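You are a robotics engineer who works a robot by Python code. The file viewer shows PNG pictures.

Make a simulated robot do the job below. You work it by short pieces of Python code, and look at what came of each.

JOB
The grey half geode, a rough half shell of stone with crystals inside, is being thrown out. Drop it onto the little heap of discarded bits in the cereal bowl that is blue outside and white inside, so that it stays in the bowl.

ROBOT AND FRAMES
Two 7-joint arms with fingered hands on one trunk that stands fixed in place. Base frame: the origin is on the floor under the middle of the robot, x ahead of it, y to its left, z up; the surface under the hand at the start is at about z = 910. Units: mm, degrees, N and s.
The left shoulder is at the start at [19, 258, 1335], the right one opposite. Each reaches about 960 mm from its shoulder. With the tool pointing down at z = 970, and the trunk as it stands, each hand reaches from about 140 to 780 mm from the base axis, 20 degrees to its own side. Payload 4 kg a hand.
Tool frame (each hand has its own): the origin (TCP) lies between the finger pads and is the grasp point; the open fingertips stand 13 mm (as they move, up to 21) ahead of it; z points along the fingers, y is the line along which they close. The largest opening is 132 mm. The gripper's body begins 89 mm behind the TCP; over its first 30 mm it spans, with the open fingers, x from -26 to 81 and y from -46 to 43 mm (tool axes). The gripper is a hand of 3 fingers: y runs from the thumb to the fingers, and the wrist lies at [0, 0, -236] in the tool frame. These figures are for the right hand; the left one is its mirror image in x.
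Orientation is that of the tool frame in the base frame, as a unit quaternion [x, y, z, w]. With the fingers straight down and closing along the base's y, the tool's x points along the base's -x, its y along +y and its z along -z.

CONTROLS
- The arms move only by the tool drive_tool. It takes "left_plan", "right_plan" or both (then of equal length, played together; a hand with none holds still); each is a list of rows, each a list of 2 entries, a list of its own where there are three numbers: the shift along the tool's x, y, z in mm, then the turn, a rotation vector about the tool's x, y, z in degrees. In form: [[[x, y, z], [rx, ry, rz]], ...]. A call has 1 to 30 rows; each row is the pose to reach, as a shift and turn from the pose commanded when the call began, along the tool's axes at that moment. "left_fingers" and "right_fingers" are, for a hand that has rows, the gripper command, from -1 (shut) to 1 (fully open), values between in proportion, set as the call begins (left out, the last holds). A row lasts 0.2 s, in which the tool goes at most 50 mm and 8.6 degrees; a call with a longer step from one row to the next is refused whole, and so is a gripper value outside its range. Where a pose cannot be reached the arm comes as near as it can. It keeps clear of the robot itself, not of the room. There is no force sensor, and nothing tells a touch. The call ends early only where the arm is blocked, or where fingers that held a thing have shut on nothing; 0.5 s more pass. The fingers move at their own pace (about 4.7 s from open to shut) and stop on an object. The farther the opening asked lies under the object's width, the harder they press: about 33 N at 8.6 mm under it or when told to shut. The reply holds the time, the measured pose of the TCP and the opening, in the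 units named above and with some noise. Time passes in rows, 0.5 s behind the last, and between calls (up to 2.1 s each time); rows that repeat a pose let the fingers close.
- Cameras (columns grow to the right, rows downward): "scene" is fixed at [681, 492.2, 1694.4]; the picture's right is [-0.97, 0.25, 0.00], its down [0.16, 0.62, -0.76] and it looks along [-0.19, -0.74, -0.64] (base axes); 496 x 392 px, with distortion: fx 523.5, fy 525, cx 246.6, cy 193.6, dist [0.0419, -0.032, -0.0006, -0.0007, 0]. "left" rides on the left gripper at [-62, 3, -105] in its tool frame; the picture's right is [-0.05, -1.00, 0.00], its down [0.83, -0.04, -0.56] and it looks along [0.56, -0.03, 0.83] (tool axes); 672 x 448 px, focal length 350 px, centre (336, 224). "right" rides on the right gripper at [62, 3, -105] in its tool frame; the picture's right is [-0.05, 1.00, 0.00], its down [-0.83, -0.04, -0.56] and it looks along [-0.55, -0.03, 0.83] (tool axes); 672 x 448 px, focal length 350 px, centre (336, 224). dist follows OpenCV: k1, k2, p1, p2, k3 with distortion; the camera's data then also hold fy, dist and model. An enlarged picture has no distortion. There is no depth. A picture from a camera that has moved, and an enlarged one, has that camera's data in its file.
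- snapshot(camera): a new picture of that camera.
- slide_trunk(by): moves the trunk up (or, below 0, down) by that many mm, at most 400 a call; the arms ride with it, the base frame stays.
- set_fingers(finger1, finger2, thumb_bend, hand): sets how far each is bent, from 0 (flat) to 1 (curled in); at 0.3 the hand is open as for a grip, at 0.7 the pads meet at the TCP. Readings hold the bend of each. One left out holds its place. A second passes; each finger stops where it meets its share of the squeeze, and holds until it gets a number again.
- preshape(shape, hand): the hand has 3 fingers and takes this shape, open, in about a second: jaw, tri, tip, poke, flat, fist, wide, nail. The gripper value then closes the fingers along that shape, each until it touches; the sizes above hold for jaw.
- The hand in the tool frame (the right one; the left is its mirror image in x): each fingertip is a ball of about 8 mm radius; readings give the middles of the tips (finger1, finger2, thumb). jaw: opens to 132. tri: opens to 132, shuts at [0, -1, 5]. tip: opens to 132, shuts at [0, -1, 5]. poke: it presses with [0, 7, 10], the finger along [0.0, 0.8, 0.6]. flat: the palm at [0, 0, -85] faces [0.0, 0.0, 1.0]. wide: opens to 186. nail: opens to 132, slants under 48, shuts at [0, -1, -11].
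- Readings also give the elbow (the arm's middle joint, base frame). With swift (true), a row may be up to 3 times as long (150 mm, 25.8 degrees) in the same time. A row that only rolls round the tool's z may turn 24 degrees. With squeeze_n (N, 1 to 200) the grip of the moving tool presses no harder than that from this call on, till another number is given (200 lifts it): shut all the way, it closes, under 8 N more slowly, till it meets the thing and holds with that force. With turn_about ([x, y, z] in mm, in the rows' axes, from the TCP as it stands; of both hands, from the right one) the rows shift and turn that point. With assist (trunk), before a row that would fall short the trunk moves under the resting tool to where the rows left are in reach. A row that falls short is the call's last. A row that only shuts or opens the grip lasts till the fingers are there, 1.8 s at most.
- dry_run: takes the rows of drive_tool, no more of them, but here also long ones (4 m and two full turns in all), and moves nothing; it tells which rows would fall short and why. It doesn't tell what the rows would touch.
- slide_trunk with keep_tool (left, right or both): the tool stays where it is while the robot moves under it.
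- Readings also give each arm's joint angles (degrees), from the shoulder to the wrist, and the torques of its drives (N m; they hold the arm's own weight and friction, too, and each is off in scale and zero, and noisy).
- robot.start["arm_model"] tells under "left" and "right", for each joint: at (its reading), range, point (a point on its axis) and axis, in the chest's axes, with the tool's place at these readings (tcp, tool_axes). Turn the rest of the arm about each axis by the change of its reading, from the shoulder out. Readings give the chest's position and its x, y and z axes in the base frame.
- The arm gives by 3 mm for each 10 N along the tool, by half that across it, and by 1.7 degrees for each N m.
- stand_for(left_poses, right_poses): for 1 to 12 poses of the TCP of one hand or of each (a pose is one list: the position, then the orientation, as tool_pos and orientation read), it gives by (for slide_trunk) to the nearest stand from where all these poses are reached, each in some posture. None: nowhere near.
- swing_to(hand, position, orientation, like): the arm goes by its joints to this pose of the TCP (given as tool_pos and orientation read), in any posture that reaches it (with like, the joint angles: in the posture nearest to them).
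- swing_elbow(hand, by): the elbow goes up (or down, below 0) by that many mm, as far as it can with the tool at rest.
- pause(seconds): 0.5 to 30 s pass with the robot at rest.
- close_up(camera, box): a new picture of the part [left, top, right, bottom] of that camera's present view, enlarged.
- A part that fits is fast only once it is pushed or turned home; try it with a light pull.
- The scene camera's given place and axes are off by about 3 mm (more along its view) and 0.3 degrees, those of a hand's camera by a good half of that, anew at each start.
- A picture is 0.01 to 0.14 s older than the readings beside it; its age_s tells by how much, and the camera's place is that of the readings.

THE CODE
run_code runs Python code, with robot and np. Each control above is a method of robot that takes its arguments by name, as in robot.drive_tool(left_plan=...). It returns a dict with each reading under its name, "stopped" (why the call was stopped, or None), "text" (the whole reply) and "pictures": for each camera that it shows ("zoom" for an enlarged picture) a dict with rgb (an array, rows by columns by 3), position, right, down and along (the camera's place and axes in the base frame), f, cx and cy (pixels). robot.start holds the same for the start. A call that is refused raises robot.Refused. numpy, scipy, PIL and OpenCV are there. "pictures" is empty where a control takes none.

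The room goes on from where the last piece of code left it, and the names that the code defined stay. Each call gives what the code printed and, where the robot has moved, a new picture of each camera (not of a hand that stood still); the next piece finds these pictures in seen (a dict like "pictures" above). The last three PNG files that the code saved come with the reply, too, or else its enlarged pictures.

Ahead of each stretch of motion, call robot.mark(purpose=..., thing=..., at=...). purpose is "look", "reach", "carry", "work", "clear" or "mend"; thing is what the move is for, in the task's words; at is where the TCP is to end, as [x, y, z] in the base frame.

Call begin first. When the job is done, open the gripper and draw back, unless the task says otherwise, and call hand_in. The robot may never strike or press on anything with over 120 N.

Request:
begin()

```text
The code runs in /workdir/runs/start0.
clock: 0.0
left_tool_pos: [333.9, 60.2, 1317.5]
left_orientation: [-0.001, 1.0, 0.0, 0.001]
left_width: 132.0
left_shape: jaw
left_bend: [0.3, 0.3, 0.3]
left_fingertips: [[-11.8, 74.0, 5.3], [11.8, 73.4, 5.4], [-0.3, -75.0, 4.2]]
left_joint angles: [112.4, 33.2, -79.5, 107.4, -66.2, 104.7, -10.9]
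left_joint torques: [16.24, -0.25, 10.08, -3.09, 0.99, -0.06, -0.07]
left_elbow: [300.0, 417.4, 1447.2]
right_tool_pos: [412.7, -266.4, 1294.4]
right_orientation: [0.0, 1.0, 0.001, 0.0]
right_width: 132.1
right_shape: jaw
right_bend: [0.3, 0.3, 0.3]
right_fingertips: [[11.9, 73.8, 4.1], [-11.7, 73.5, 5.7], [0.1, -74.2, 4.3]]
right_joint angles: [-11.9, 135.9, 23.1, 108.3, -46.5, 80.1, 119.6]
right_joint torques: [11.87, 6.44, 7.97, -4.95, 0.73, 0.05, 0.09]
right_elbow: [109.0, -486.8, 1573.4]
trunk travel left (down, up): [-361.0, 100.0]
chest position: [-16.3, -2.0, 1335.9]
chest axes: [[0.9996, 0.0004, -0.0299], [-0.0004, 1.0, 0.0007], [0.0299, -0.0007, 0.9996]]
at 0 s; pictures: scene, right, left
```

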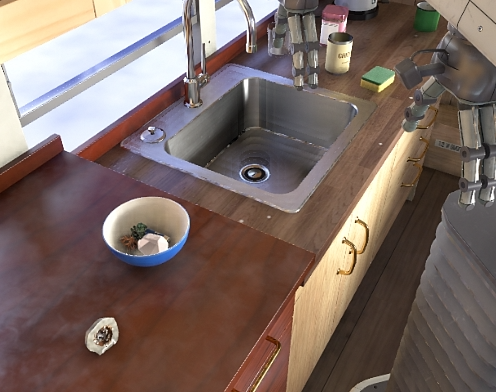

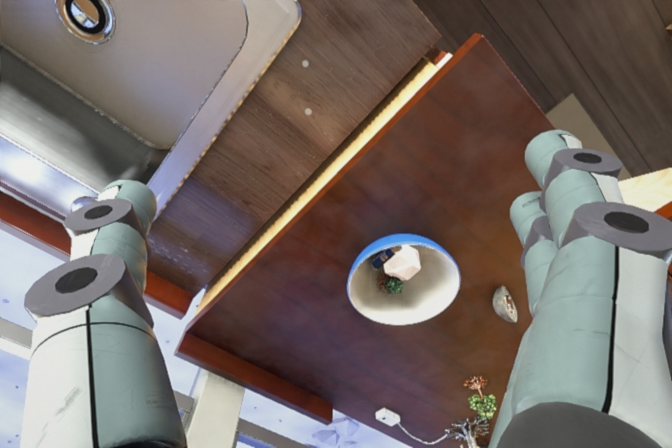

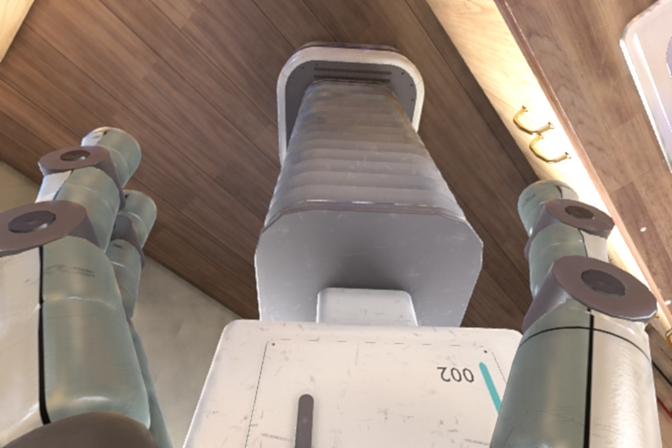

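```python
import json
from PIL import Image
st=robot.start
print(st.keys())
for k,p in st['pictures'].items():
    print(k,{a:(np.round(b,4).tolist() if a!='rgb' and not isinstance(b,str) else None) for a,b in p.items()})
print(st['arm_model'])
z1=robot.close_up(camera='scene',box=[70,305,135,365])
z2=robot.close_up(camera='scene',box=[90,185,200,280])
z3=robot.close_up(camera='right',box=[470,270,540,335])
print(z1['text'])
```

```text
dict_keys(['stopped', 'text', 'clock', 'left_tool_pos', 'left_orientation', 'left_width', 'left_shape', 'left_bend', 'left_fingertips', 'left_joint angles', 'left_joint torques', 'left_elbow', 'right_tool_pos', 'right_orientation', 'right_width', 'right_shape', 'right_bend', 'right_fingertips', 'right_joint angles', 'right_joint torques', 'right_elbow', 'trunk travel left (down, up)', 'chest position', 'chest axes', 'pictures', 'arm_model'])
scene {'position': [681.0, 492.2, 1694.4], 'right': [-0.9692, 0.2462, 0.0], 'down': [0.1586, 0.6245, -0.7648], 'along': [-0.1883, -0.7412, -0.6443], 'f': 523.5, 'cx': 246.6, 'cy': 193.6, 'fy': 525.0, 'dist': [0.0419, -0.032, -0.0006, -0.0007, 0.0], 'model': None, 'age_s': 0.079, 'rgb': None}
right {'position': [350.6, -263.2, 1399.0], 'right': [0.0522, 0.9986, 0.0017], 'down': [0.8309, -0.0444, 0.5546], 'along': [0.554, -0.0276, -0.8321], 'f': 350.4, 'cx': 336.0, 'cy': 224.0, 'age_s': 0.104, 'rgb': None}
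left {'position': [395.2, 62.1, 1422.2], 'right': [0.053, -0.9986, 0.0005], 'down': [-0.8304, -0.0438, 0.5554], 'along': [-0.5546, -0.0299, -0.8315], 'f': 350.4, 'cx': 336.0, 'cy': 224.0, 'age_s': 0.082, 'rgb': None}
{'left': {'at': [112.38, 33.19, -79.54, 107.45, -66.17, 104.71, -10.88], 'range': [[-66.0, 170.0], [-23.0, 147.0], [-147.0, 147.0], [2.0, 144.0], [-164.0, 164.0], [-115.0, 115.0], [-172.0, 172.0]], 'point': [[36.7, 185.6, 0.7], [36.7, 259.1, 0.6], [115.4, 314.9, 33.3], [312.7, 419.2, 121.2], [361.0, 314.8, 165.5], [341.7, 62.1, 229.7], [343.4, 62.0, 174.7]], 'axis': [[0.0, -1.0, 0.0007], [-0.383, 0.0007, 0.9237], [-0.7731, -0.5476, -0.3202], [0.4685, -0.1526, -0.8702], [-0.1762, 0.949, -0.2613], [0.9812, 0.1906, 0.0306], [-0.0315, 0.0017, 0.9995]], 'slides': [False, False, False, False, False, False, False], 'tcp': [349.1, 61.7, -6.6], 'tool_axes': [[-0.9995, -0.0019, -0.0315], [-0.0018, 1.0, -0.0018], [0.0315, -0.0017, -0.9995]]}, 'right': {'at': [-11.9, 135.9, 23.09, 108.25, -46.48, 80.06, 119.6], 'range': [[-66.0, 170.0], [-23.0, 147.0], [-147.0, 147.0], [2.0, 144.0], [-164.0, 164.0], [-115.0, 115.0], [-172.0, 172.0]], 'point': [[36.6, -183.7, 1.0], [36.6, -257.2, 1.0], [51.6, -328.1, 72.7], [116.5, -484.5, 242.5], [233.1, -444.7, 247.1], [419.3, -265.2, 209.3], [421.1, -265.2, 154.3]], 'axis': [[0.0, -1.0, 0.0007], [-0.979, 0.0002, 0.2038], [0.1464, -0.6954, 0.7036], [-0.2535, 0.6612, 0.7061], [0.8623, 0.4853, -0.1449], [-0.4925, 0.8702, -0.0163], [0.0325, -0.0004, -0.9995]], 'slides': [False, False, False, False, False, False, False], 'tcp': [427.0, -265.2, -26.9], 'tool_axes': [[-0.9995, 0.0013, -0.0325], [0.0013, 1.0, -0.0003], [0.0325, -0.0004, -0.9995]]}}
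6.51 times; it has an f, cx and cy of its own
at 0 s; pictures: 002_zoom.png, 003_zoom.png, 004_zoom.png
```

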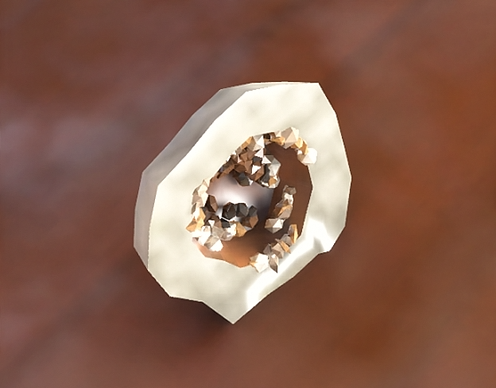

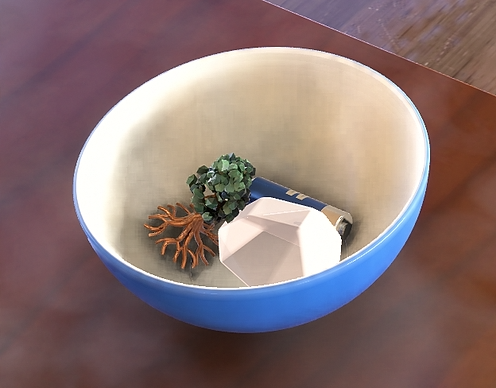

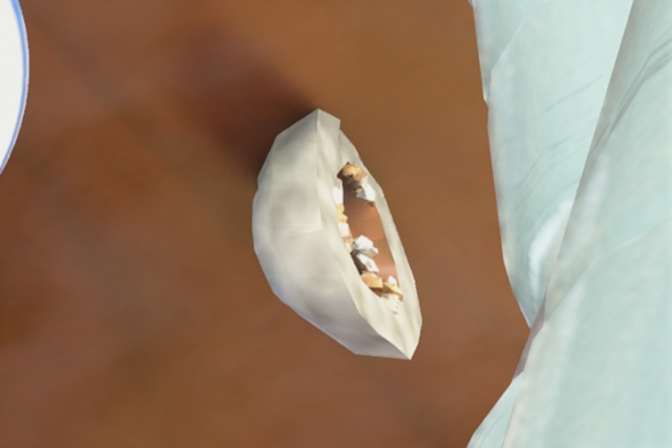

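```python
import cv2
def ray(p,u,v):
    f=p['f'];fy=p.get('fy',f) or f
    if p.get('dist') is not None:
        K=np.array([[f,0,p['cx']],[0,fy,p['cy']],[0,0,1.]])
        x,y=cv2.undistortPoints(np.array([[[u,v]]],float),K,np.array(p['dist']))[0,0]
    else:
        x=(u-p['cx'])/f;y=(v-p['cy'])/fy
    d=np.array(p['along'])+x*np.array(p['right'])+y*np.array(p['down'])
    return np.array(p['position'],float),d/np.linalg.norm(d)
def tri(*rs):
    A=np.zeros((3,3));b=np.zeros(3)
    for o,d in rs:
        M=np.eye(3)-np.outer(d,d);A+=M;b+=M@o
    P=np.linalg.solve(A,b)
    return P,[round(float(np.linalg.norm(np.cross(P-o,d))),1) for o,d in rs]
def onz(r,z):
    o,d=r;return o+d*(z-o[2])/d[2]
def proj(p,P):
    q=np.array(P,float)-np.array(p['position'])
    x=q@np.array(p['right']);y=q@np.array(p['down']);z=q@np.array(p['along'])
    x=x/z;y=y/z
    if p.get('dist') is not None:
        k1,k2,p1,p2,k3=p['dist'];r2=x*x+y*y
        s=1+k1*r2+k2*r2**2+k3*r2**3
        x,y=x*s+2*p1*x*y+p2*(r2+2*x*x),y*s+p1*(r2+2*y*y)+2*p2*x*y
    return np.stack([p['cx']+p['f']*x,p['cy']+(p.get('fy') or p['f'])*y],-1)
S=st['pictures']['scene'];Rr=st['pictures']['right']
Z1=z1['pictures']['zoom'];Z2=z2['pictures']['zoom'];Z3=z3['pictures']['zoom']
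print({a:b for a,b in Z1.items() if a!='rgb'})
print(tri(ray(S,101,336),ray(Rr,505,304)))
print(tri(ray(S,152,243),ray(Rr,402,262)))
print(tri(ray(S,315,255),ray(Rr,480,34)))
print(tri(ray(S,268,216),ray(Rr,305,63)),tri(ray(S,241,220),ray(Rr,308,112)))
z4=robot.close_up(camera='right',box=[330,220,480,335]);Z4=z4['pictures']['zoom']
z5=robot.close_up(camera='right',box=[340,240,640,448]);Z5=z5['pictures']['zoom']
z6=robot.close_up(camera='scene',box=[0,150,330,392]);Z6=z6['pictures']['zoom']
```

```text
{'position': array([ 681. ,  492.2, 1694.4]), 'right': array([-0.9692,  0.2462,  0.    ]), 'down': array([ 0.1586,  0.6245, -0.7648]), 'along': array([-0.1883, -0.7412, -0.6443]), 'f': 3406.5, 'cx': 1179.9, 'cy': -718.8, 'age_s': 0.079}
(array([ 776.99341095,  -19.68836123, 1011.53823453]), [2.9, 2.9])
(array([ 678.67550107, -188.49057983, 1018.74122315]), [5.1, 5.1])
(array([ 396.31478585, -117.02761881,  991.36282987]), [0.8, 0.8])
(array([ 426.79770407, -306.44075086,  924.93930798]), [3.4, 3.4]) (array([ 487.00357313, -308.53020668,  924.7455163 ]), [3.1, 3.1])
at 0 s; pictures: 005_zoom.png, 006_zoom.png, 007_zoom.png
```

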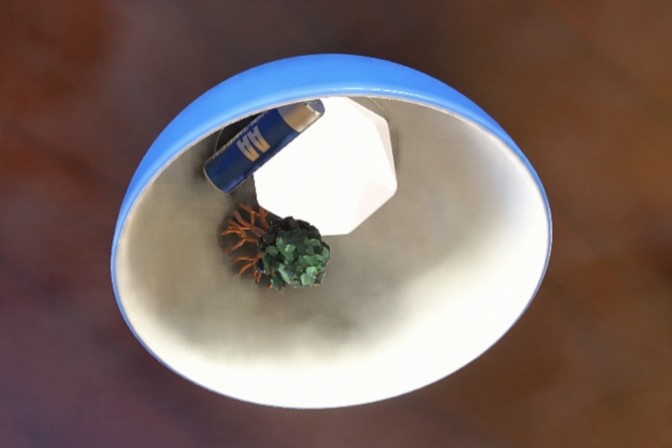

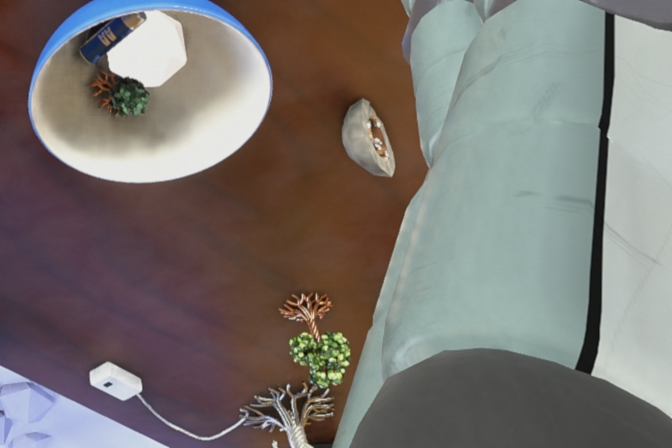

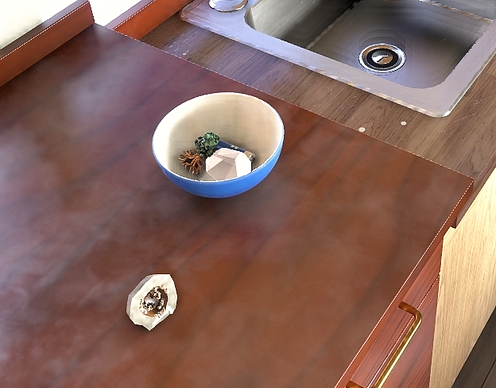

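```python
from scipy.optimize import least_squares
a=[(74,185),(91,242),(160,283),(240,291),(330,271),(400,226),(429,160),(400,90),(280,47),(180,65),(110,112)]
b=[(112,262),(160,362),(310,408),(470,355),(551,235),(500,140),(340,90),(200,133)]
def res(x):
    return [np.linalg.norm(onz(ray(P,*u),x[2])[:2]-x[:2])-x[3] for P,L in((Z2,a),(Z4,b)) for u in L]
r=least_squares(res,[690,-190,1060,80]);print(r.x,np.round(r.fun,1))
bowl=r.x
for n,Z in (('g1',Z1),('g2',Z3)):
    Image.fromarray(Z['rgb']).resize((Z['rgb'].shape[1]*2,Z['rgb'].shape[0]*2),Image.LANCZOS).save(n+'.png')
# epipolar checks
for u in [(319,109),(410,359),(421,320),(340,120),(355,353),(253,228),(275,295),(276,138)]:
    print(u,[ (z,np.round(proj(Z1,onz(ray(Z3,*u),z))).tolist()) for z in (991,1001,1011,1021,1031)])
print(tri(ray(Z6,472,180),ray(Rr,480,34)))
```

```text
[ 684.08103579 -194.82876625 1061.62181744   74.49287469] [ 3.3  3.3  0.8 -1.1 -1.8 -1.2 -2.4 -1.1  3.1  4.8  3.7 -4.3 -6.2 -5.5
 -3.2  3.2  2.6  2.4 -0.5]
(319, 109) [(991, [361.0, 240.0]), (1001, [395.0, 186.0]), (1011, [428.0, 133.0]), (1021, [462.0, 79.0]), (1031, [496.0, 25.0])]
(410, 359) [(991, [-18.0, 472.0]), (1001, [27.0, 409.0]), (1011, [73.0, 346.0]), (1021, [118.0, 283.0]), (1031, [163.0, 221.0])]
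(421, 320) [(991, [47.0, 455.0]), (1001, [90.0, 393.0]), (1011, [134.0, 331.0]), (1021, [177.0, 269.0]), (1031, [220.0, 207.0])]
(340, 120) [(991, [347.0, 263.0]), (1001, [381.0, 208.0]), (1011, [415.0, 154.0]), (1021, [449.0, 99.0]), (1031, [483.0, 44.0])]
(355, 353) [(991, [-4.0, 414.0]), (1001, [41.0, 353.0]), (1011, [85.0, 293.0]), (1021, [129.0, 233.0]), (1031, [173.0, 172.0])]
(253, 228) [(991, [196.0, 248.0]), (1001, [234.0, 194.0]), (1011, [272.0, 140.0]), (1021, [310.0, 86.0]), (1031, [347.0, 31.0])]
(275, 295) [(991, [95.0, 304.0]), (1001, [136.0, 248.0]), (1011, [176.0, 192.0]), (1021, [217.0, 135.0]), (1031, [258.0, 79.0])]
(276, 138) [(991, [322.0, 220.0]), (1001, [356.0, 167.0]), (1011, [391.0, 114.0]), (1021, [425.0, 61.0]), (1031, [460.0, 8.0])]
(array([ 396.94821145, -117.53264524,  991.9326629 ]), [1.6, 1.6])
at 0 s; pictures: g1.png, g2.png
```

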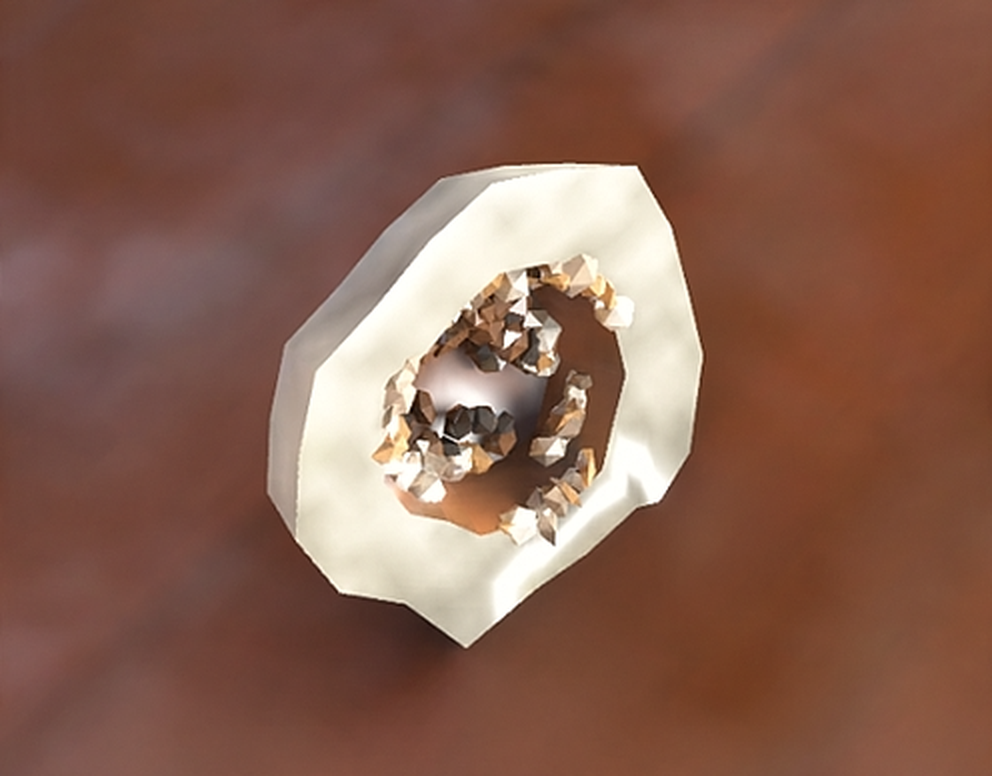

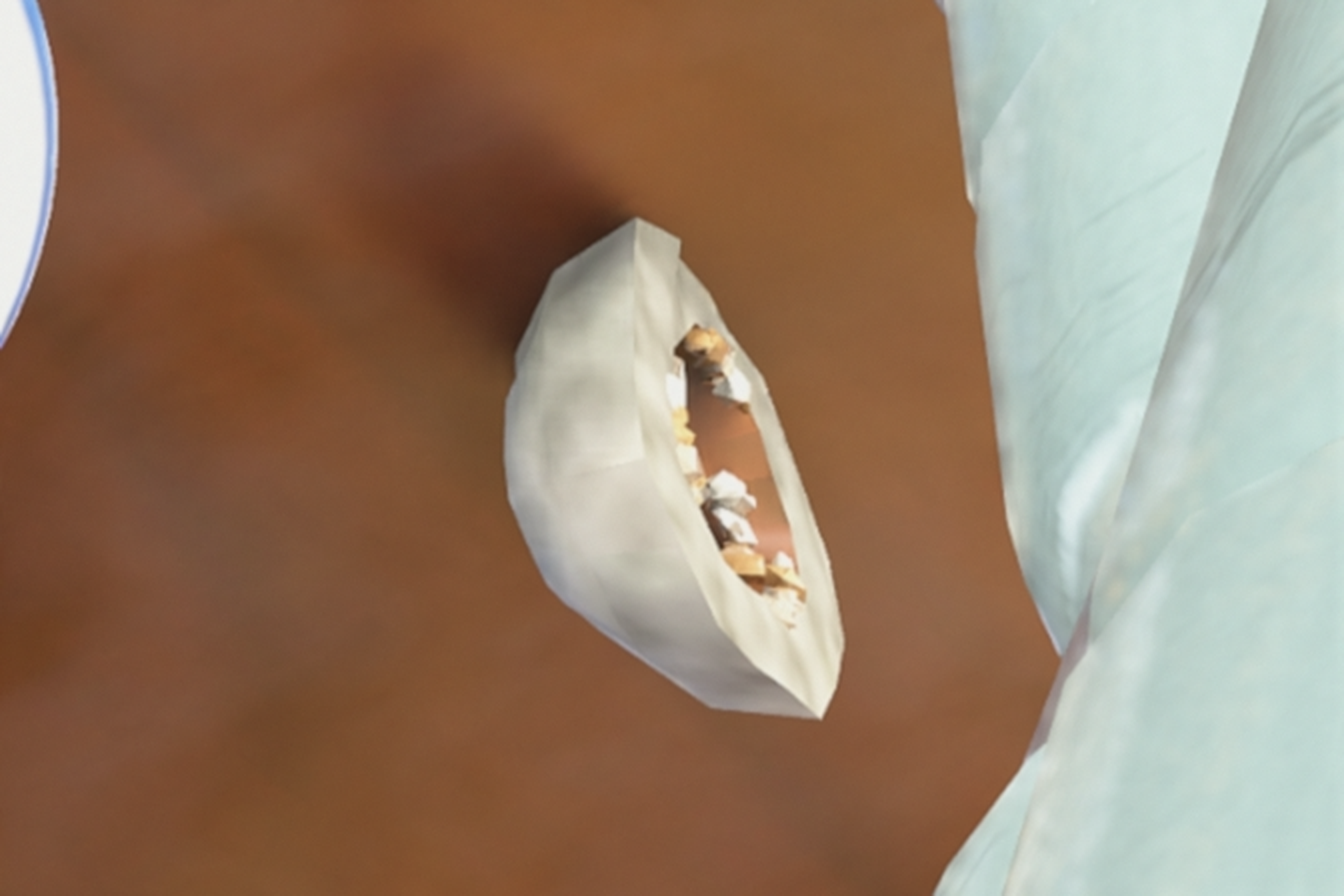

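```python
pairs={'A':((346,225),(319,109)),'B':((331,251),(340,120)),'C':((157,186),(410,359)),'E':((142,172),(355,353)),'F':((319,83),(321,230)),'D':((148,270),(421,320)),'G':((245,92),(357,308)),'H':((221,89),(275,295)),'I':((351,178),(317,140)),'J':((233,323),(383,195))}
P={}
for k,(u1,u3) in pairs.items():
    P[k],e=tri(ray(Z1,*u1),ray(Z3,*u3));print(k,np.round(P[k],1),e)
Q=np.array([P[k] for k in 'ABCFDGIJ']);c=Q.mean(0);U,s,V=np.linalg.svd(Q-c);n=V[2]*np.sign(V[2][1]);print(c,n,(Q-c)@n)
def onpl(r,c,n):
    o,d=r;return o+d*((c-o)@n)/(d@n)
e1=np.cross(n,[0,0,1]);e1/=np.linalg.norm(e1);e2=np.cross(e1,n);print(e1,e2)
rim=[(319,83),(335,110),(351,178),(346,225),(331,251),(319,254),(233,323),(203,301),(170,296),(148,270),(150,230),(157,186),(200,135),(245,92),(285,83)]
hole=[(270,133),(303,150),(312,188),(298,240),(245,267),(205,255),(192,225),(205,185),(235,152)]
for L in (rim,hole):
    print([ (round((onpl(ray(Z1,*u),c,n)-c)@e1),round((onpl(ray(Z1,*u),c,n)-c)@e2)) for u in L])
from scipy.spatial.transform import Rotation as Rot
def frame(y,z):
    z=np.array(z,float);z/=np.linalg.norm(z);y=np.array(y,float);y-=z*(y@z);y/=np.linalg.norm(y)
    return Rot.from_matrix(np.c_[np.cross(y,z),y,z])
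for t in (0,10,20,30):
    R_=frame([n[0],n[1],0],np.sin(np.radians(t))*e1+[0,0,-np.cos(np.radians(t))])
    try: print(t,robot.stand_for(right_poses=[[780,-25,1015]+R_.as_quat().tolist()])['text'])
    except Exception as ex: print(t,ex)
```

```text
A [755.1 -20.6 992.9] [2.5, 2.5]
B [759.3 -14.7 992.4] [2.3, 2.3]
C [ 791.3   -9.9 1035.8] [2.8, 2.8]
E [ 795.5  -18.9 1030.2] [2.9, 2.9]
F [ 754.8  -34.8 1029.9] [2.5, 2.5]
D [7.9670e+02 5.0000e-01 1.0201e+03] [2.6, 2.6]
G [ 770.   -28.  1039.6] [3.2, 3.2]
H [ 777.3  -39.7 1028.3] [2.8, 2.8]
I [ 752.5  -25.8 1004.5] [1.7, 1.7]
J [7.828e+02 1.000e-01 9.935e+02] [2.0, 2.0]
[ 770.31120561  -16.64354339 1013.58553714] [-0.56559778  0.76352717  0.31164951] [-0.8988322   1.13443984  0.17346214  0.0320203   0.22130619 -0.3371925
  0.25226582 -0.5774696 ]
[ 0.80354607  0.59524256 -0.        ] [ 0.18550705 -0.25042474  0.95019713]
[(-22, 20), (-23, 11), (-19, -8), (-13, -18), (-7, -21), (-4, -19), (21, -18), (25, -7), (31, 0), (33, 10), (28, 18), (22, 27), (8, 30), (-5, 32), (-15, 26)]
[(-6, 18), (-11, 8), (-9, -3), (-1, -12), (13, -8), (20, 3), (19, 12), (13, 18), (3, 20)]
0 by: None
10 by: None
20 by: -300.0
30 by: -300.0
at 0 s; pictures: scene
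```

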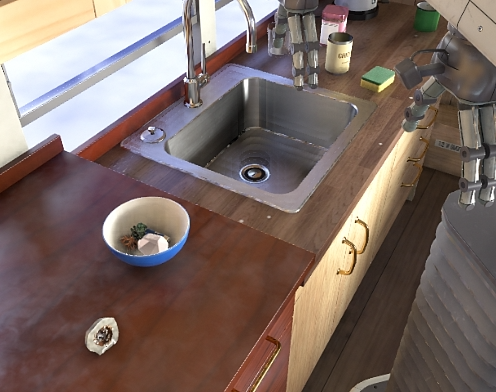

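```python
AM=st['arm_model'];CP=np.array(st['chest position']);CA=np.array(st['chest axes']).T
def fk(hand,q,CP=CP,CA=CA,pts=False):
    m=AM[hand];R=np.eye(3);t=np.zeros(3);L=[]
    for i in range(7):
        p=np.array(m['point'][i]);a=np.array(m['axis'][i]);a=a/np.linalg.norm(a)
        L.append(CP+CA@(R@p+t))
        Ri=Rot.from_rotvec(a*np.radians(q[i]-m['at'][i])).as_matrix()
        t=t+R@(p-Ri@p);R=R@Ri
    pos=CP+CA@(R@np.array(m['tcp'])+t);Rt=Rot.from_matrix(CA@R@np.array(m['tool_axes']).T)
    return (pos,Rt,np.array(L)) if pts else (pos,Rt)
def ik(hand,pos,R,q0,w=0.01):
    rg=np.array(AM[hand]['range']);q0=np.clip(q0,rg[:,0]+2.1,rg[:,1]-2.1)
    def f(q):
        p,Rt=fk(hand,q)
        return np.r_[p-pos,np.degrees((Rt*R.inv()).as_rotvec())*4,w*(q-q0)]
    r=least_squares(f,q0,bounds=(rg[:,0]+2,rg[:,1]-2))
    return r.x,np.linalg.norm(r.fun[:6])
fc=c+4*e1+5*e2; G=fc-11*n; print(fc,G)
print('edge',onz(ray(S,225,390),991))
for hand in ('right','left'):
  q0=np.array(AM[hand]['at'])
  for s_ in (18,9,0,-10):
    for t in (20,30,40,50):
        y=np.array([n[0],n[1],0]);y/=np.linalg.norm(y);y=y*np.cos(np.radians(s_))+np.array([0,0,np.sin(np.radians(s_))])
        dn=-np.cross(e1,y)
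        R_=frame(y,np.sin(np.radians(t))*e1+np.cos(np.radians(t))*dn)
        q,e=ik(hand,G,R_,q0)
        print(hand,s_,t,np.round(q),round(e,1),np.round(G+R_.apply([0,0,-236])))
```

```text
[ 774.45292515  -15.51469681 1018.33652279] [ 780.67450069  -23.91349569 1014.90837823]
edge [613.21015171  99.46874683 991.        ]
right 18 20 [-64. 145.  35.  87. -16.  20.  54.] 183.9 [ 757. -127. 1226.]
right 18 30 [-64. 145.  45. 101.  96. -13. -56.] 162.1 [ 723. -145. 1209.]
right 18 40 [-64. 145.  41. 101.  82.  -6. -42.] 151.3 [ 692. -159. 1187.]
right 18 50 [-64. 145.  40. 100.  86.  -1. -46.] 147.0 [ 663. -169. 1159.]
right 9 20 [-64. 145.  38.  85. -33.  20.  65.] 183.3 [ 736. -100. 1234.]
right 9 30 [-64. 145.  44. 102.  82. -15. -48.] 160.4 [ 705. -120. 1217.]
right 9 40 [-64. 145.  40. 101.  68.  -8. -35.] 150.5 [ 676. -137. 1193.]
right 9 50 [-64. 145.  39. 100.  62.  -4. -29.] 147.5 [ 650. -151. 1165.]
right 0 20 [-64. 145.  41.  85. -52.  22.  77.] 184.5 [ 716.  -72. 1237.]
right 0 30 [-64. 145.  37.  87. -39.  13.  65.] 169.7 [ 686.  -94. 1219.]
right 0 40 [-64. 145.  39. 102.  54. -11. -28.] 151.5 [ 659. -114. 1196.]
right 0 50 [-64. 145.  37. 100.  35.  -7.  -9.] 148.7 [ 635. -132. 1167.]
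right -10 20 [-64. 145.  45.  85. -71.  24.  90.] 187.6 [ 693.  -41. 1233.]
right -10 30 [-64. 145.  43.  86. -71.  18.  89.] 173.1 [ 665.  -66. 1216.]
right -10 40 [-64. 145.  39. 102.  42. -15. -23.] 154.6 [ 640.  -89. 1193.]
right -10 50 [-64. 145.  36. 100.  20. -11.  -2.] 150.9 [ 620. -110. 1164.]
left 18 20 [  82.  -20.  -47.    7. -162.   77.  -32.] 85.1 [ 757. -127. 1226.]
left 18 30 [  82.  -21.  -56.    9. -162.   76.  -29.] 72.8 [ 723. -145. 1209.]
left 18 40 [  80.  -21.  -66.   12. -162.   75.  -24.] 62.7 [ 692. -159. 1187.]
left 18 50 [  79.  -21.  -77.   16. -162.   74.  -19.] 55.0 [ 663. -169. 1159.]
left 9 20 [  82.  -19.  -43.    7. -162.   73.  -30.] 63.8 [ 736. -100. 1234.]
left 9 30 [  82.  -21.  -52.    7. -162.   71.  -26.] 52.8 [ 705. -120. 1217.]
left 9 40 [  80.  -21.  -63.   11. -162.   71.  -20.] 44.3 [ 676. -137. 1193.]
left 9 50 [  79.  -21.  -75.   15. -162.   71.  -13.] 39.2 [ 650. -151. 1165.]
left 0 20 [  82.  -18.  -38.    7. -162.   69.  -29.] 42.6 [ 716.  -72. 1237.]
left 0 30 [  81.  -20.  -49.    7. -162.   67.  -23.] 32.7 [ 686.  -94. 1219.]
left 0 40 [  80.  -21.  -61.   10. -162.   66.  -16.] 25.9 [ 659. -114. 1196.]
left 0 50 [  79.  -21.  -74.   14. -162.   67.   -7.] 23.3 [ 635. -132. 1167.]
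left -10 20 [  81.  -16.  -34.    7. -162.   64.  -28.] 19.4 [ 693.  -41. 1233.]
left -10 30 [  81.  -19.  -46.    7. -162.   61.  -20.] 10.5 [ 665.  -66. 1216.]
left -10 40 [  80.  -21.  -60.    8. -162.   61.  -11.] 5.7 [ 640.  -89. 1193.]
left -10 50 [  78.  -21.  -74.   13. -162.   63.    0.] 6.1 [ 620. -110. 1164.]
at 0 s; pictures: none, as the robot has not moved
```

```python
def Rl(yaw,t,roll=0):
    h=np.array([np.cos(np.radians(yaw)),np.sin(np.radians(yaw)),0]);y=np.array([-h[1],h[0],0])
    return frame(y,np.sin(np.radians(t))*h+[0,0,-np.cos(np.radians(t))])*Rot.from_euler('z',roll,degrees=True)
q0=np.array(AM['left']['at'])
p0=np.array(st['left_tool_pos']);R0=Rot.from_quat(st['left_orientation'])
def row(p,R,pc,Rc): return [Rc.inv().apply(np.array(p)-pc).tolist(),np.degrees((Rc.inv()*R).as_rotvec()).tolist()]
for yaw in (-53.5,-45):
  for t in (40,50,55,60):
    R_=Rl(yaw,t);T=fc+2*n
    q,e=ik('left',T,R_,q0);print(yaw,t,np.round(q),round(e,1),np.round(fk('left',q,pts=True)[2][[3,5]]).tolist())
for yaw in (-53.5,-40):
  for t in (25,35,45):
    R_=Rl(yaw,t);T=np.array([684,-195,1065.])
    q,e=ik('left',T,R_,q0);print('bowl',yaw,t,np.round(q),round(e,1),np.round(fk('left',q,pts=True)[2][[3,5]]).tolist())
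R_=Rl(-50,55);T=fc+2*n
d=robot.dry_run(left_plan=[row(T+R_.apply([0,0,-90]),R_,p0,R0),row(T,R_,p0,R0),row(T+[-10,0,100],R_,p0,R0),row([684,-195,1120],Rl(-45,35),p0,R0),row([684,-195,1065],Rl(-45,35),p0,R0)])
print(d['text'])
```

```text
-53.5 40 [  76.    8.  -82.   29.  -75.   47. -135.] 0.0 [[349.0, 271.0, 1247.0], [683.0, 108.0, 1200.0]]
-53.5 50 [  69.   13.  -75.   38.  -74.   39. -140.] 0.0 [[336.0, 303.0, 1215.0], [666.0, 132.0, 1171.0]]
-53.5 55 [  65.   14.  -70.   40.  -73.   36. -145.] 0.0 [[327.0, 311.0, 1196.0], [658.0, 142.0, 1155.0]]
-53.5 60 [  61.   14.  -64.   42.  -71.   34. -152.] 0.0 [[317.0, 313.0, 1176.0], [652.0, 151.0, 1137.0]]
-45 40 [  77.   10.  -86.   36.  -82.   42. -117.] 0.0 [[350.0, 286.0, 1254.0], [666.0, 93.0, 1200.0]]
-45 50 [  72.   16.  -81.   45.  -83.   32. -120.] 0.0 [[337.0, 319.0, 1226.0], [645.0, 114.0, 1171.0]]
-45 55 [  68.   17.  -77.   47.  -82.   28. -125.] 0.0 [[328.0, 328.0, 1208.0], [636.0, 123.0, 1155.0]]
-45 60 [  63.   18.  -71.   49.  -81.   24. -131.] 0.0 [[317.0, 332.0, 1186.0], [629.0, 131.0, 1137.0]]
bowl -53.5 25 [  86.  -20.  -95.   11.  -78.   61. -115.] 0.0 [[326.0, 110.0, 1303.0], [625.0, -115.0, 1279.0]]
bowl -53.5 35 [  84.   -6.  -91.   36.  -86.   50. -105.] 0.0 [[352.0, 188.0, 1292.0], [603.0, -86.0, 1259.0]]
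bowl -53.5 45 [  81.    1.  -90.   47.  -90.   38. -101.] 0.0 [[355.0, 231.0, 1274.0], [585.0, -61.0, 1232.0]]
bowl -40 25 [ 88. -19. -97.  18. -85.  60. -93.] 0.0 [[331.0, 120.0, 1310.0], [607.0, -131.0, 1279.0]]
bowl -40 35 [ 87.  -7. -96.  40. -93.  48. -81.] 0.0 [[352.0, 185.0, 1308.0], [580.0, -108.0, 1259.0]]
bowl -40 45 [  87.   -1.  -98.   51. -103.   37.  -70.] 0.0 [[358.0, 221.0, 1306.0], [556.0, -88.0, 1232.0]]
every row is in reach
left fingertips at the last pose, as now bent (base frame): [[744.0, -151.0, 1068.0], [730.0, -138.0, 1054.0], [631.0, -249.0, 1062.0]]
at 0 s; pictures: scene
```

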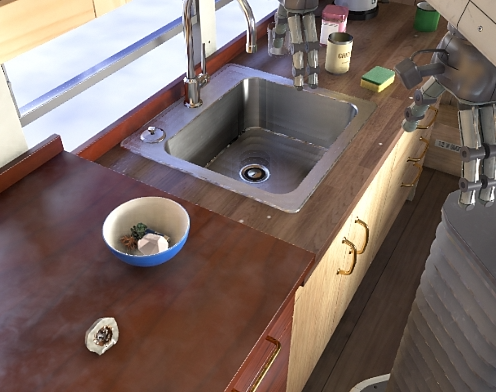

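```python
from scipy.spatial.transform import Slerp
def ease(N):
    s=np.arange(1,N+1)/N;return (1-np.cos(np.pi*s))/2
def line(pc,Rc,p,R,N):
    sl=Slerp([0,1],Rot.concatenate([Rc,R]))
    return [row(pc+(np.array(p)-pc)*s,sl(min(s,1)),pc,Rc) for s in ease(N)]
def show(r):
    print(r['stopped'],{k:r[k] for k in ('clock','left_tool_pos','left_orientation','left_width','left_bend','left_fingertips','left_joint angles','left_joint torques','left_elbow','chest position')})
Rg=Rl(-53.5,50);T=fc+2*n;pre=T+Rg.apply([0,0,-90])
plan=line(p0,R0,pre,Rg,17)
d=robot.dry_run(left_plan=plan);print(d['text'])
if 'every row is in reach' in d['text']:
    robot.mark(purpose='reach',thing='grey half geode',at=np.round(T,1).tolist())
    r=robot.drive_tool(left_plan=plan,left_fingers=0.3);show(r);pc,Rc=pre,Rg;print(pre,Rg.as_quat())
```

```text
every row is in reach
left fingertips at the last pose, as now bent (base frame): [[798.0, 76.0, 1083.0], [788.0, 89.0, 1064.0], [673.0, -5.0, 1074.0]]
None {'clock': 4.6, 'left_tool_pos': [732.6, 43.2, 1076.0], 'left_orientation': [0.407, 0.809, -0.192, 0.378], 'left_width': 84.9, 'left_bend': [0.44, 0.44, 0.45], 'left_fingertips': [[-12.1, 50.0, 5.3], [12.0, 49.6, 5.9], [-0.4, -52.4, 4.0]], 'left_joint angles': [71.8, 30.0, -75.6, 61.7, -79.3, 41.2, -126.9], 'left_joint torques': [23.59, 0.47, 10.62, 3.89, 1.17, -0.49, -0.02], 'left_elbow': [312.9, 401.2, 1240.1], 'chest position': [-17.3, -1.1, 1335.7]}
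[ 732.31226745   41.43346483 1076.81070667] [ 0.40792772  0.80931377 -0.19021982  0.37738921]
at 5 s; pictures: scene, left
```

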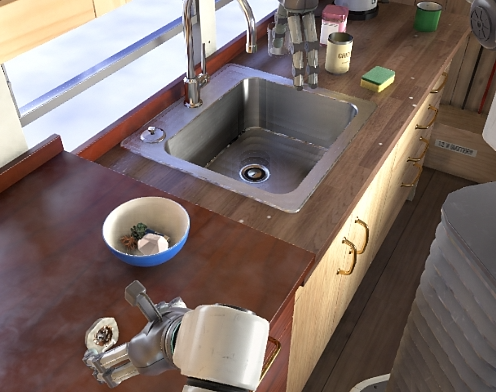

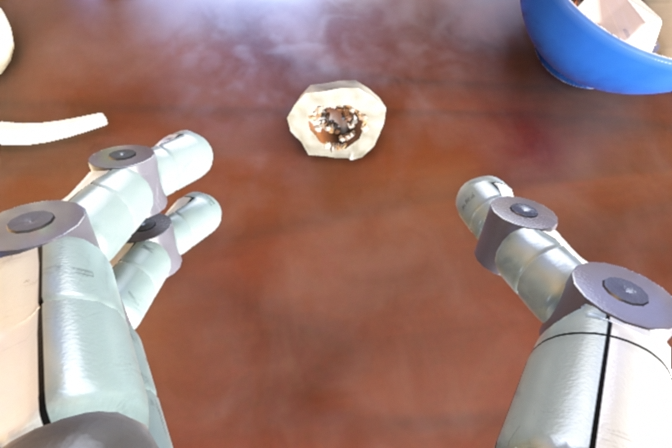

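```python
L1=seen['left']
for k in P: print(k,np.round(proj(L1,P[k]),1))
Z7=robot.close_up(camera='left',box=[262,70,412,170])['pictures']['zoom']
Z8=robot.close_up(camera='left',box=[0,0,240,160])['pictures']['zoom']
Z9=robot.close_up(camera='left',box=[492,0,672,120])['pictures']['zoom']
for k in P: print(k,np.round(proj(Z7,P[k]),1))
print(onz(ray(L1,5,50),1000),onz(ray(L1,105,120),995))
print(Z7['position'],Z7['along'],L1['position'],L1['along'])
```

```text
A [365.7 154.9]
B [354.8 158.1]
C [308.8  90.8]
E [313.7  82.6]
F [390.3 105.1]
D [290.4 115.8]
G [362.8  86. ]
H [362.5  78.7]
I [376.7 142.5]
J [311.1 152. ]
A [464.7 380.4]
B [415.9 394.7]
C [209.5  93.3]
E [231.6  56.5]
F [574.8 157. ]
D [127.3 205. ]
G [451.4  71.9]
H [450.1  39. ]
I [514. 325.]
J [220.1 367.4]
[ 976.97425186   71.61963623 1000.        ] [895.26419072  65.61745942 995.        ]
[ 711.8   78.7 1192.8] [ 0.1421 -0.2475 -0.9584] [ 711.8   78.7 1192.8] [ 0.1421 -0.2475 -0.9584]
at 5 s; pictures: 018_zoom.png, 019_zoom.png, 020_zoom.png
```

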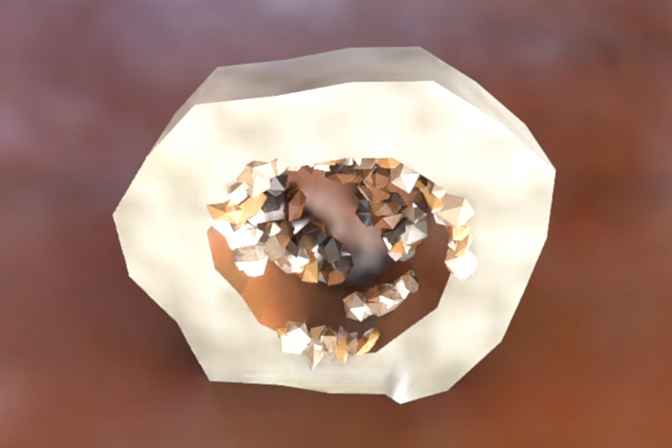

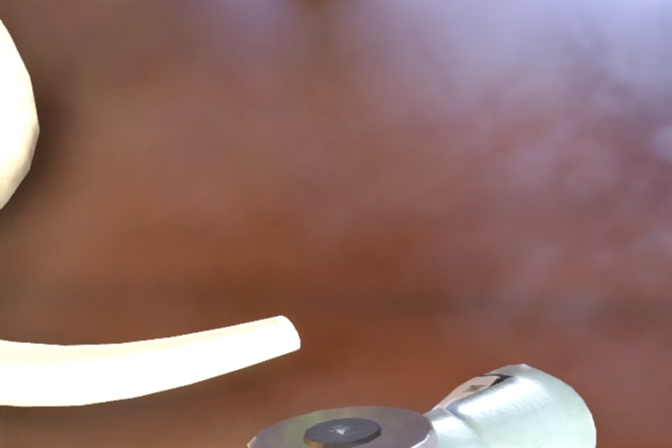

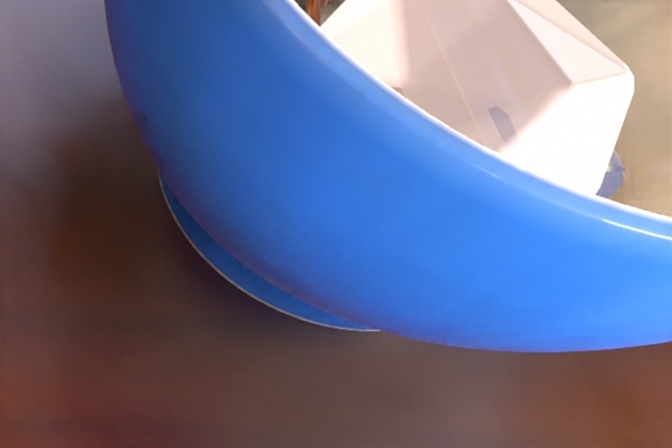

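```python
u7={'A':(449,390),'B':(401,404),'C':(195,105),'E':(217,68),'F':(555,170),'D':(113,216),'G':(433,81),'H':(419,47),'I':(500,343),'J':(209,380)}
P3={}
for k,(u1,u3) in pairs.items():
    P3[k],e=tri(ray(Z1,*u1),ray(Z3,*u3),ray(Z7,*u7[k]),ray(Z7,*u7[k]),ray(Z7,*u7[k]))
    a_,ea=tri(ray(Z3,*u3),ray(Z7,*u7[k]));b_,eb=tri(ray(Z1,*u1),ray(Z7,*u7[k]))
    print(k,np.round(P3[k],1),e[:3],np.round(a_,1),ea,np.round(b_,1),eb,'tool',np.round(Rg.inv().apply(P3[k]-T),1))
rr=robot.snapshot(camera='left');print(rr['text'])
pm=np.array(r['left_tool_pos']);Rm=Rot.from_quat(r['left_orientation'])
for tp in r['left_fingertips']: print(proj(L1,pm+Rm.apply(tp)),proj(seen['scene'],pm+Rm.apply(tp)))
```

```text
A [756.  -19.3 991.9] [3.5, 2.1, 0.7] [755.8 -18.7 990.3] [0.9, 0.9] [ 754.6  -13.  1004.8] [1.4, 1.4] tool [ 24.6 -17.1  12.8]
B [760.1 -13.4 991.4] [3.3, 2.0, 0.7] [759.9 -12.8 989.8] [0.8, 0.8] [ 758.8   -8.4 1002.5] [1.3, 1.3] tool [ 26.5 -10.3  11.3]
C [ 792.    -8.8 1035. ] [3.6, 2.4, 0.6] [ 791.6   -8.  1033.7] [1.0, 1.0] [ 792.1   -8.6 1037.7] [2.1, 2.1] tool [-16.7  18.2  -5. ]
E [ 796.3  -17.7 1029.3] [3.7, 2.4, 0.7] [ 795.8  -17.  1028. ] [1.1, 1.1] [ 796.5  -17.8 1031.7] [2.1, 2.1] tool [-18.6  16.2   6.1]
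F [ 755.8  -33.5 1028.6] [3.6, 2.0, 0.8] [ 755.6  -32.8 1027.4] [0.8, 0.8] [ 754.7  -28.3 1038. ] [2.0, 2.0] tool [-10.8 -25.7  -2.2]
D [ 797.4    1.8 1019.3] [3.5, 2.2, 0.7] [ 797.2    2.5 1017.8] [0.9, 0.9] [ 796.9    2.7 1023.5] [1.9, 1.9] tool [-1.3 28.7  1. ]
G [ 771.   -26.9 1038.7] [3.9, 3.0, 0.6] [ 770.4  -26.  1037.4] [1.4, 1.4] [ 771.3  -26.6 1041.7] [2.1, 2.1] tool [-20.9  -9.6  -5.8]
H [ 779.5  -38.1 1026.9] [4.1, 2.9, 1.1] [ 779.5  -37.2 1025.1] [1.5, 1.5] [ 777.6  -33.3 1036. ] [2.2, 2.2] tool [-20.9  -9.4  12.5]
I [ 752.8  -24.3 1003.1] [3.4, 0.8, 1.0] [ 752.9  -23.8 1001.9] [0.1, 0.1] [ 751.1  -16.9 1016.7] [1.6, 1.6] tool [ 14.7 -22.6   7.2]
J [783.2   1.4 992.7] [3.1, 1.4, 0.8] [783.3   1.9 991.1] [0.4, 0.4] [782.3   3.6 998.9] [1.6, 1.6] tool [24.3 17.1 11.9]
taken
[193.57768734 162.02216243] [ 93.63162765 358.40669541]
[206.10749383 220.06345453] [103.70510304 372.56712457]
[480.4864908  206.51366774] [156.21433846 315.45457459]
at 5 s; pictures: none, as the robot has not moved
```

```python
fc2=T+Rg.apply([1.5,1.4,2.4]);M=fc2-7*n
Rg2=Rl(-53.5,55);T2=M+Rg2.apply([0,0,-5])-np.array([0,1.0,-0.8]);print(M,T2)
plan=line(pc,Rc,T2,Rg2,7)
robot.mark(purpose='reach',thing='grey half geode',at=np.round(T2,1).tolist())
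r=robot.drive_tool(left_plan=plan,left_fingers=0.15);show(r);pc,Rc=T2,Rg2
```

```text
[ 778.92638221  -19.20241311 1014.08651833] [ 776.49013071  -16.91000816 1017.75440051]
None {'clock': 6.4, 'left_tool_pos': [775.3, -16.7, 1017.7], 'left_orientation': [0.401, 0.792, -0.21, 0.41], 'left_width': 75.8, 'left_bend': [0.47, 0.47, 0.47], 'left_fingertips': [[-12.5, 44.5, 5.4], [11.9, 44.7, 6.1], [0.2, -47.0, 3.9]], 'left_joint angles': [65.7, 13.8, -70.3, 39.8, -72.7, 36.0, -145.3], 'left_joint torques': [25.22, -0.98, 7.94, 4.94, 1.15, -0.56, -0.05], 'left_elbow': [329.1, 310.7, 1200.7], 'chest position': [-16.0, -1.9, 1335.6]}
at 6 s; pictures: scene, left
```

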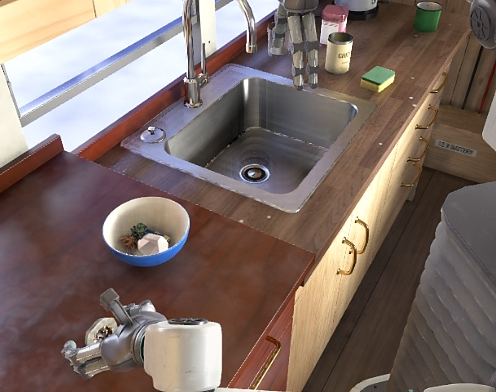

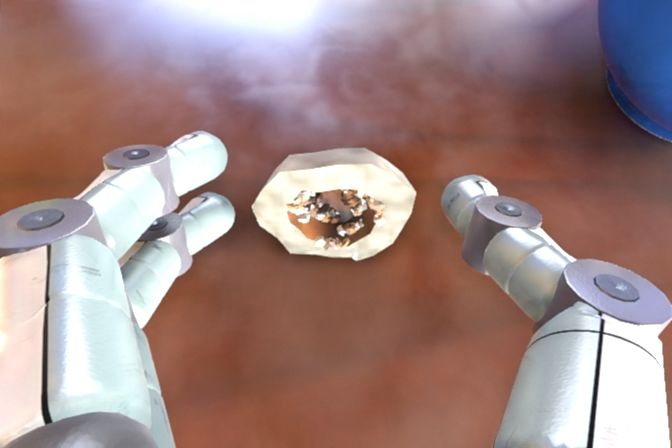

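```python
L2=seen['left'];pm=np.array(r['left_tool_pos']);Rm=Rot.from_quat(r['left_orientation'])
u2={'D':(251,207),'F':(416,193),'C':(279,172),'G':(373,164),'B':(356,260),'J':(289,253)}
Pt={}
for k in u2:
    a_,e=tri(ray(Z7,*u7[k]),ray(L2,*u2[k]));Pt[k]=Rm.inv().apply(a_-pm);print(k,np.round(a_,1),e,np.round(Pt[k],1))
zc=np.mean([v[2] for v in Pt.values()]);print(zc)
if -8<zc<2:
    robot.mark(purpose='reach',thing='grey half geode',at=np.round(T2,1).tolist())
    r=robot.drive_tool(left_plan=[[[0,0,0],[0,0,0]]],left_fingers=-1,squeeze_n=12);show(r)
```

```text
D [ 794.8    4.6 1024. ] [0.3, 0.3] [-1.9 28.2 -8.3]
F [ 754.5  -28.3 1034.4] [0.4, 0.4] [-11.9 -23.7 -12. ]
C [ 788.6   -4.8 1040.9] [0.3, 0.3] [-18.   17.7 -14.8]
G [ 767.3  -19.5 1048.7] [0.1, 0.1] [-23.9  -8.2 -19.9]
B [759.5 -10.7 995.2] [0.3, 0.3] [26.6 -9.2  1.4]
J [781.5   4.1 997.3] [0.1, 0.1] [24.2 17.3  1. ]
-8.766279866790159
at 6 s; pictures: none, as the robot has not moved
```

```python
for k in u2: print(k,np.round(proj(L2,P3[k]),1),u2[k],np.round(Rm.inv().apply(P3[k]-pm),1))
f=least_squares(lambda t:np.concatenate([proj(L2,P3[k]+t)-u2[k] for k in u2]),[0,0,0]);print(f.x,np.round(f.fun,1))
for k in P3: print(k,np.round(Rm.inv().apply(P3[k]+f.x-pm),1))
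print(L2['position'],pm+Rm.apply([-62,3,-105]),L2['age_s'])
Z10=robot.close_up(camera='scene',box=[50,285,170,385])['pictures']['zoom']
for k in P3: print(k,np.round(proj(Z10,P3[k])))
for tp in r['left_fingertips']: print(np.round(proj(Z10,pm+Rm.apply(tp))))
Z11=robot.close_up(camera='right',box=[455,260,560,350])['pictures']['zoom']
for k in P3: print(k,np.round(proj(Z11,P3[k])))
for tp in r['left_fingertips']: print(np.round(proj(Z11,pm+Rm.apply(tp))))
```

```text
D [252.6 201.8] (251, 207) [-0.3 28.7 -2.6]
F [417.9 186.6] (416, 193) [-10.1 -25.7  -4.5]
C [280.3 166. ] (279, 172) [-16.2  18.1  -7.1]
G [372.6 157.7] (373, 164) [-20.4  -9.6  -7.4]
B [358.4 256.6] (356, 260) [ 28.2 -10.2   5.6]
J [291.1 248.8] (289, 253) [26.2 17.2  6.2]
[-0.6611687   1.56818554 -0.75086356] [ 0.3  0.1  0.3 -0.8 -0.2 -0.  -2.  -0.2  1.3  0.9  0.9  0.2]
A [ 28.1 -16.6   6.4]
B [29.8 -9.8  4.7]
C [-14.6  18.5  -8.1]
E [-15.5  16.7   3.2]
F [ -8.5 -25.3  -5.4]
D [ 1.2 29.1 -3.5]
G [-18.9  -9.2  -8.3]
H [-17.3  -8.9   9.9]
I [ 17.7 -22.1   1.7]
J [27.7 17.6  5.3]
[ 748.3   26.3 1129. ] [ 748.45487196   25.80841627 1128.83223496] 0.094
A [281. 221.]
B [272. 236.]
C [169. 197.]
E [160. 189.]
F [265. 136.]
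D [163. 248.]
G [221. 142.]
H [203. 141.]
I [284. 192.]
J [213. 279.]
[104. 248.]
[136. 299.]
[310. 121.]
A [310. 135.]
B [325. 143.]
C [375. 317.]
E [335. 313.]
F [311. 223.]
D [384. 288.]
G [336. 282.]
H [278. 273.]
I [310. 154.]
J [358. 195.]
[371. 345.]
[384. 278.]
[260. 153.]
at 6 s; pictures: 024_zoom.png, 025_zoom.png
```

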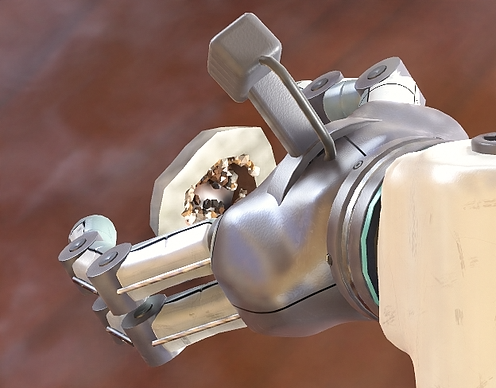

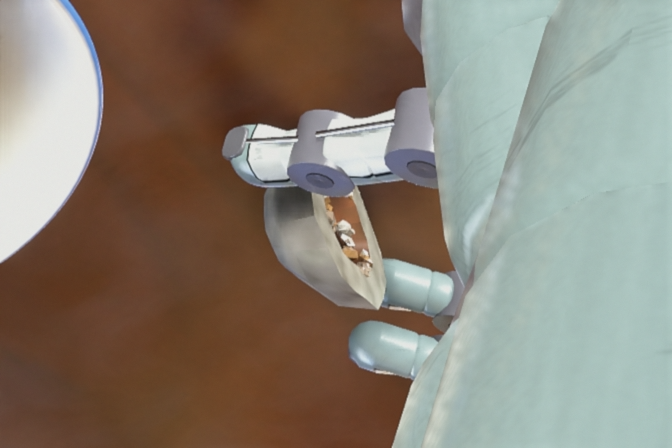

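```python
robot.mark(purpose='reach',thing='grey half geode',at=np.round(T2,1).tolist())
r=robot.drive_tool(left_plan=[[[0,0,0],[0,0,0]]],left_fingers=-1,squeeze_n=12);show(r)
Z11=robot.close_up(camera='right',box=[455,260,560,350])['pictures']['zoom']
```

```text
None {'clock': 9.4, 'left_tool_pos': [775.1, -16.5, 1019.0], 'left_orientation': [0.401, 0.792, -0.209, 0.41], 'left_width': 31.5, 'left_bend': [0.65, 0.61, 0.61], 'left_fingertips': [[-12.1, 18.3, 4.5], [12.5, 24.2, 3.4], [-0.1, -20.9, 1.5]], 'left_joint angles': [65.8, 13.9, -70.3, 40.1, -72.7, 35.9, -145.1], 'left_joint torques': [25.19, -0.35, 7.97, 5.02, 1.17, -0.64, 0.06], 'left_elbow': [328.7, 310.7, 1199.4], 'chest position': [-15.9, -1.9, 1335.6]}
at 9 s; pictures: scene, left, 027_zoom.png
```

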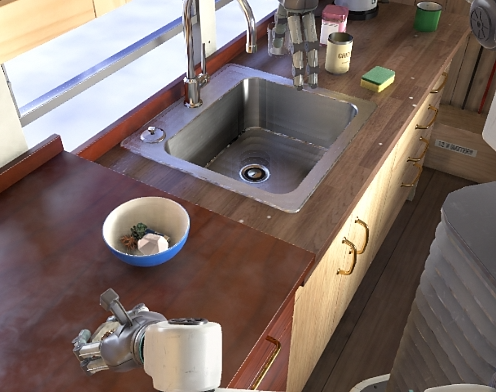

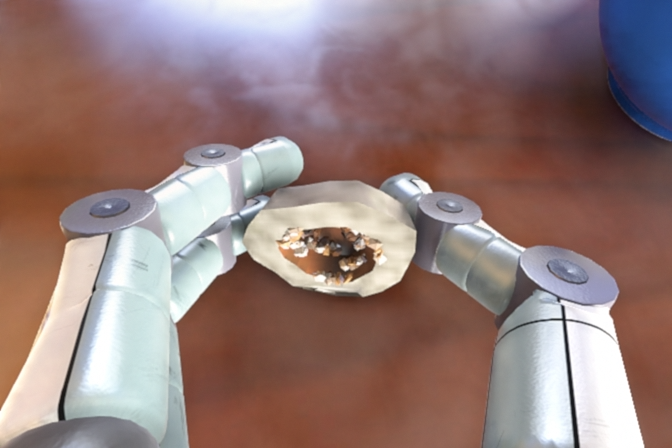

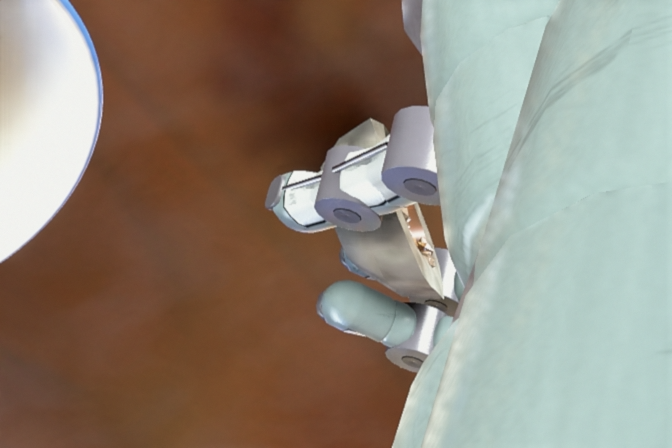

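```python
Z12=robot.close_up(camera='left',box=[200,125,470,305])['pictures']['zoom']
Z13=robot.close_up(camera='scene',box=[60,305,150,380])['pictures']['zoom']
Z14=robot.close_up(camera='right',box=[480,275,550,340])['pictures']['zoom']
```

```text
at 9 s; pictures: 029_zoom.png, 030_zoom.png, 031_zoom.png
```

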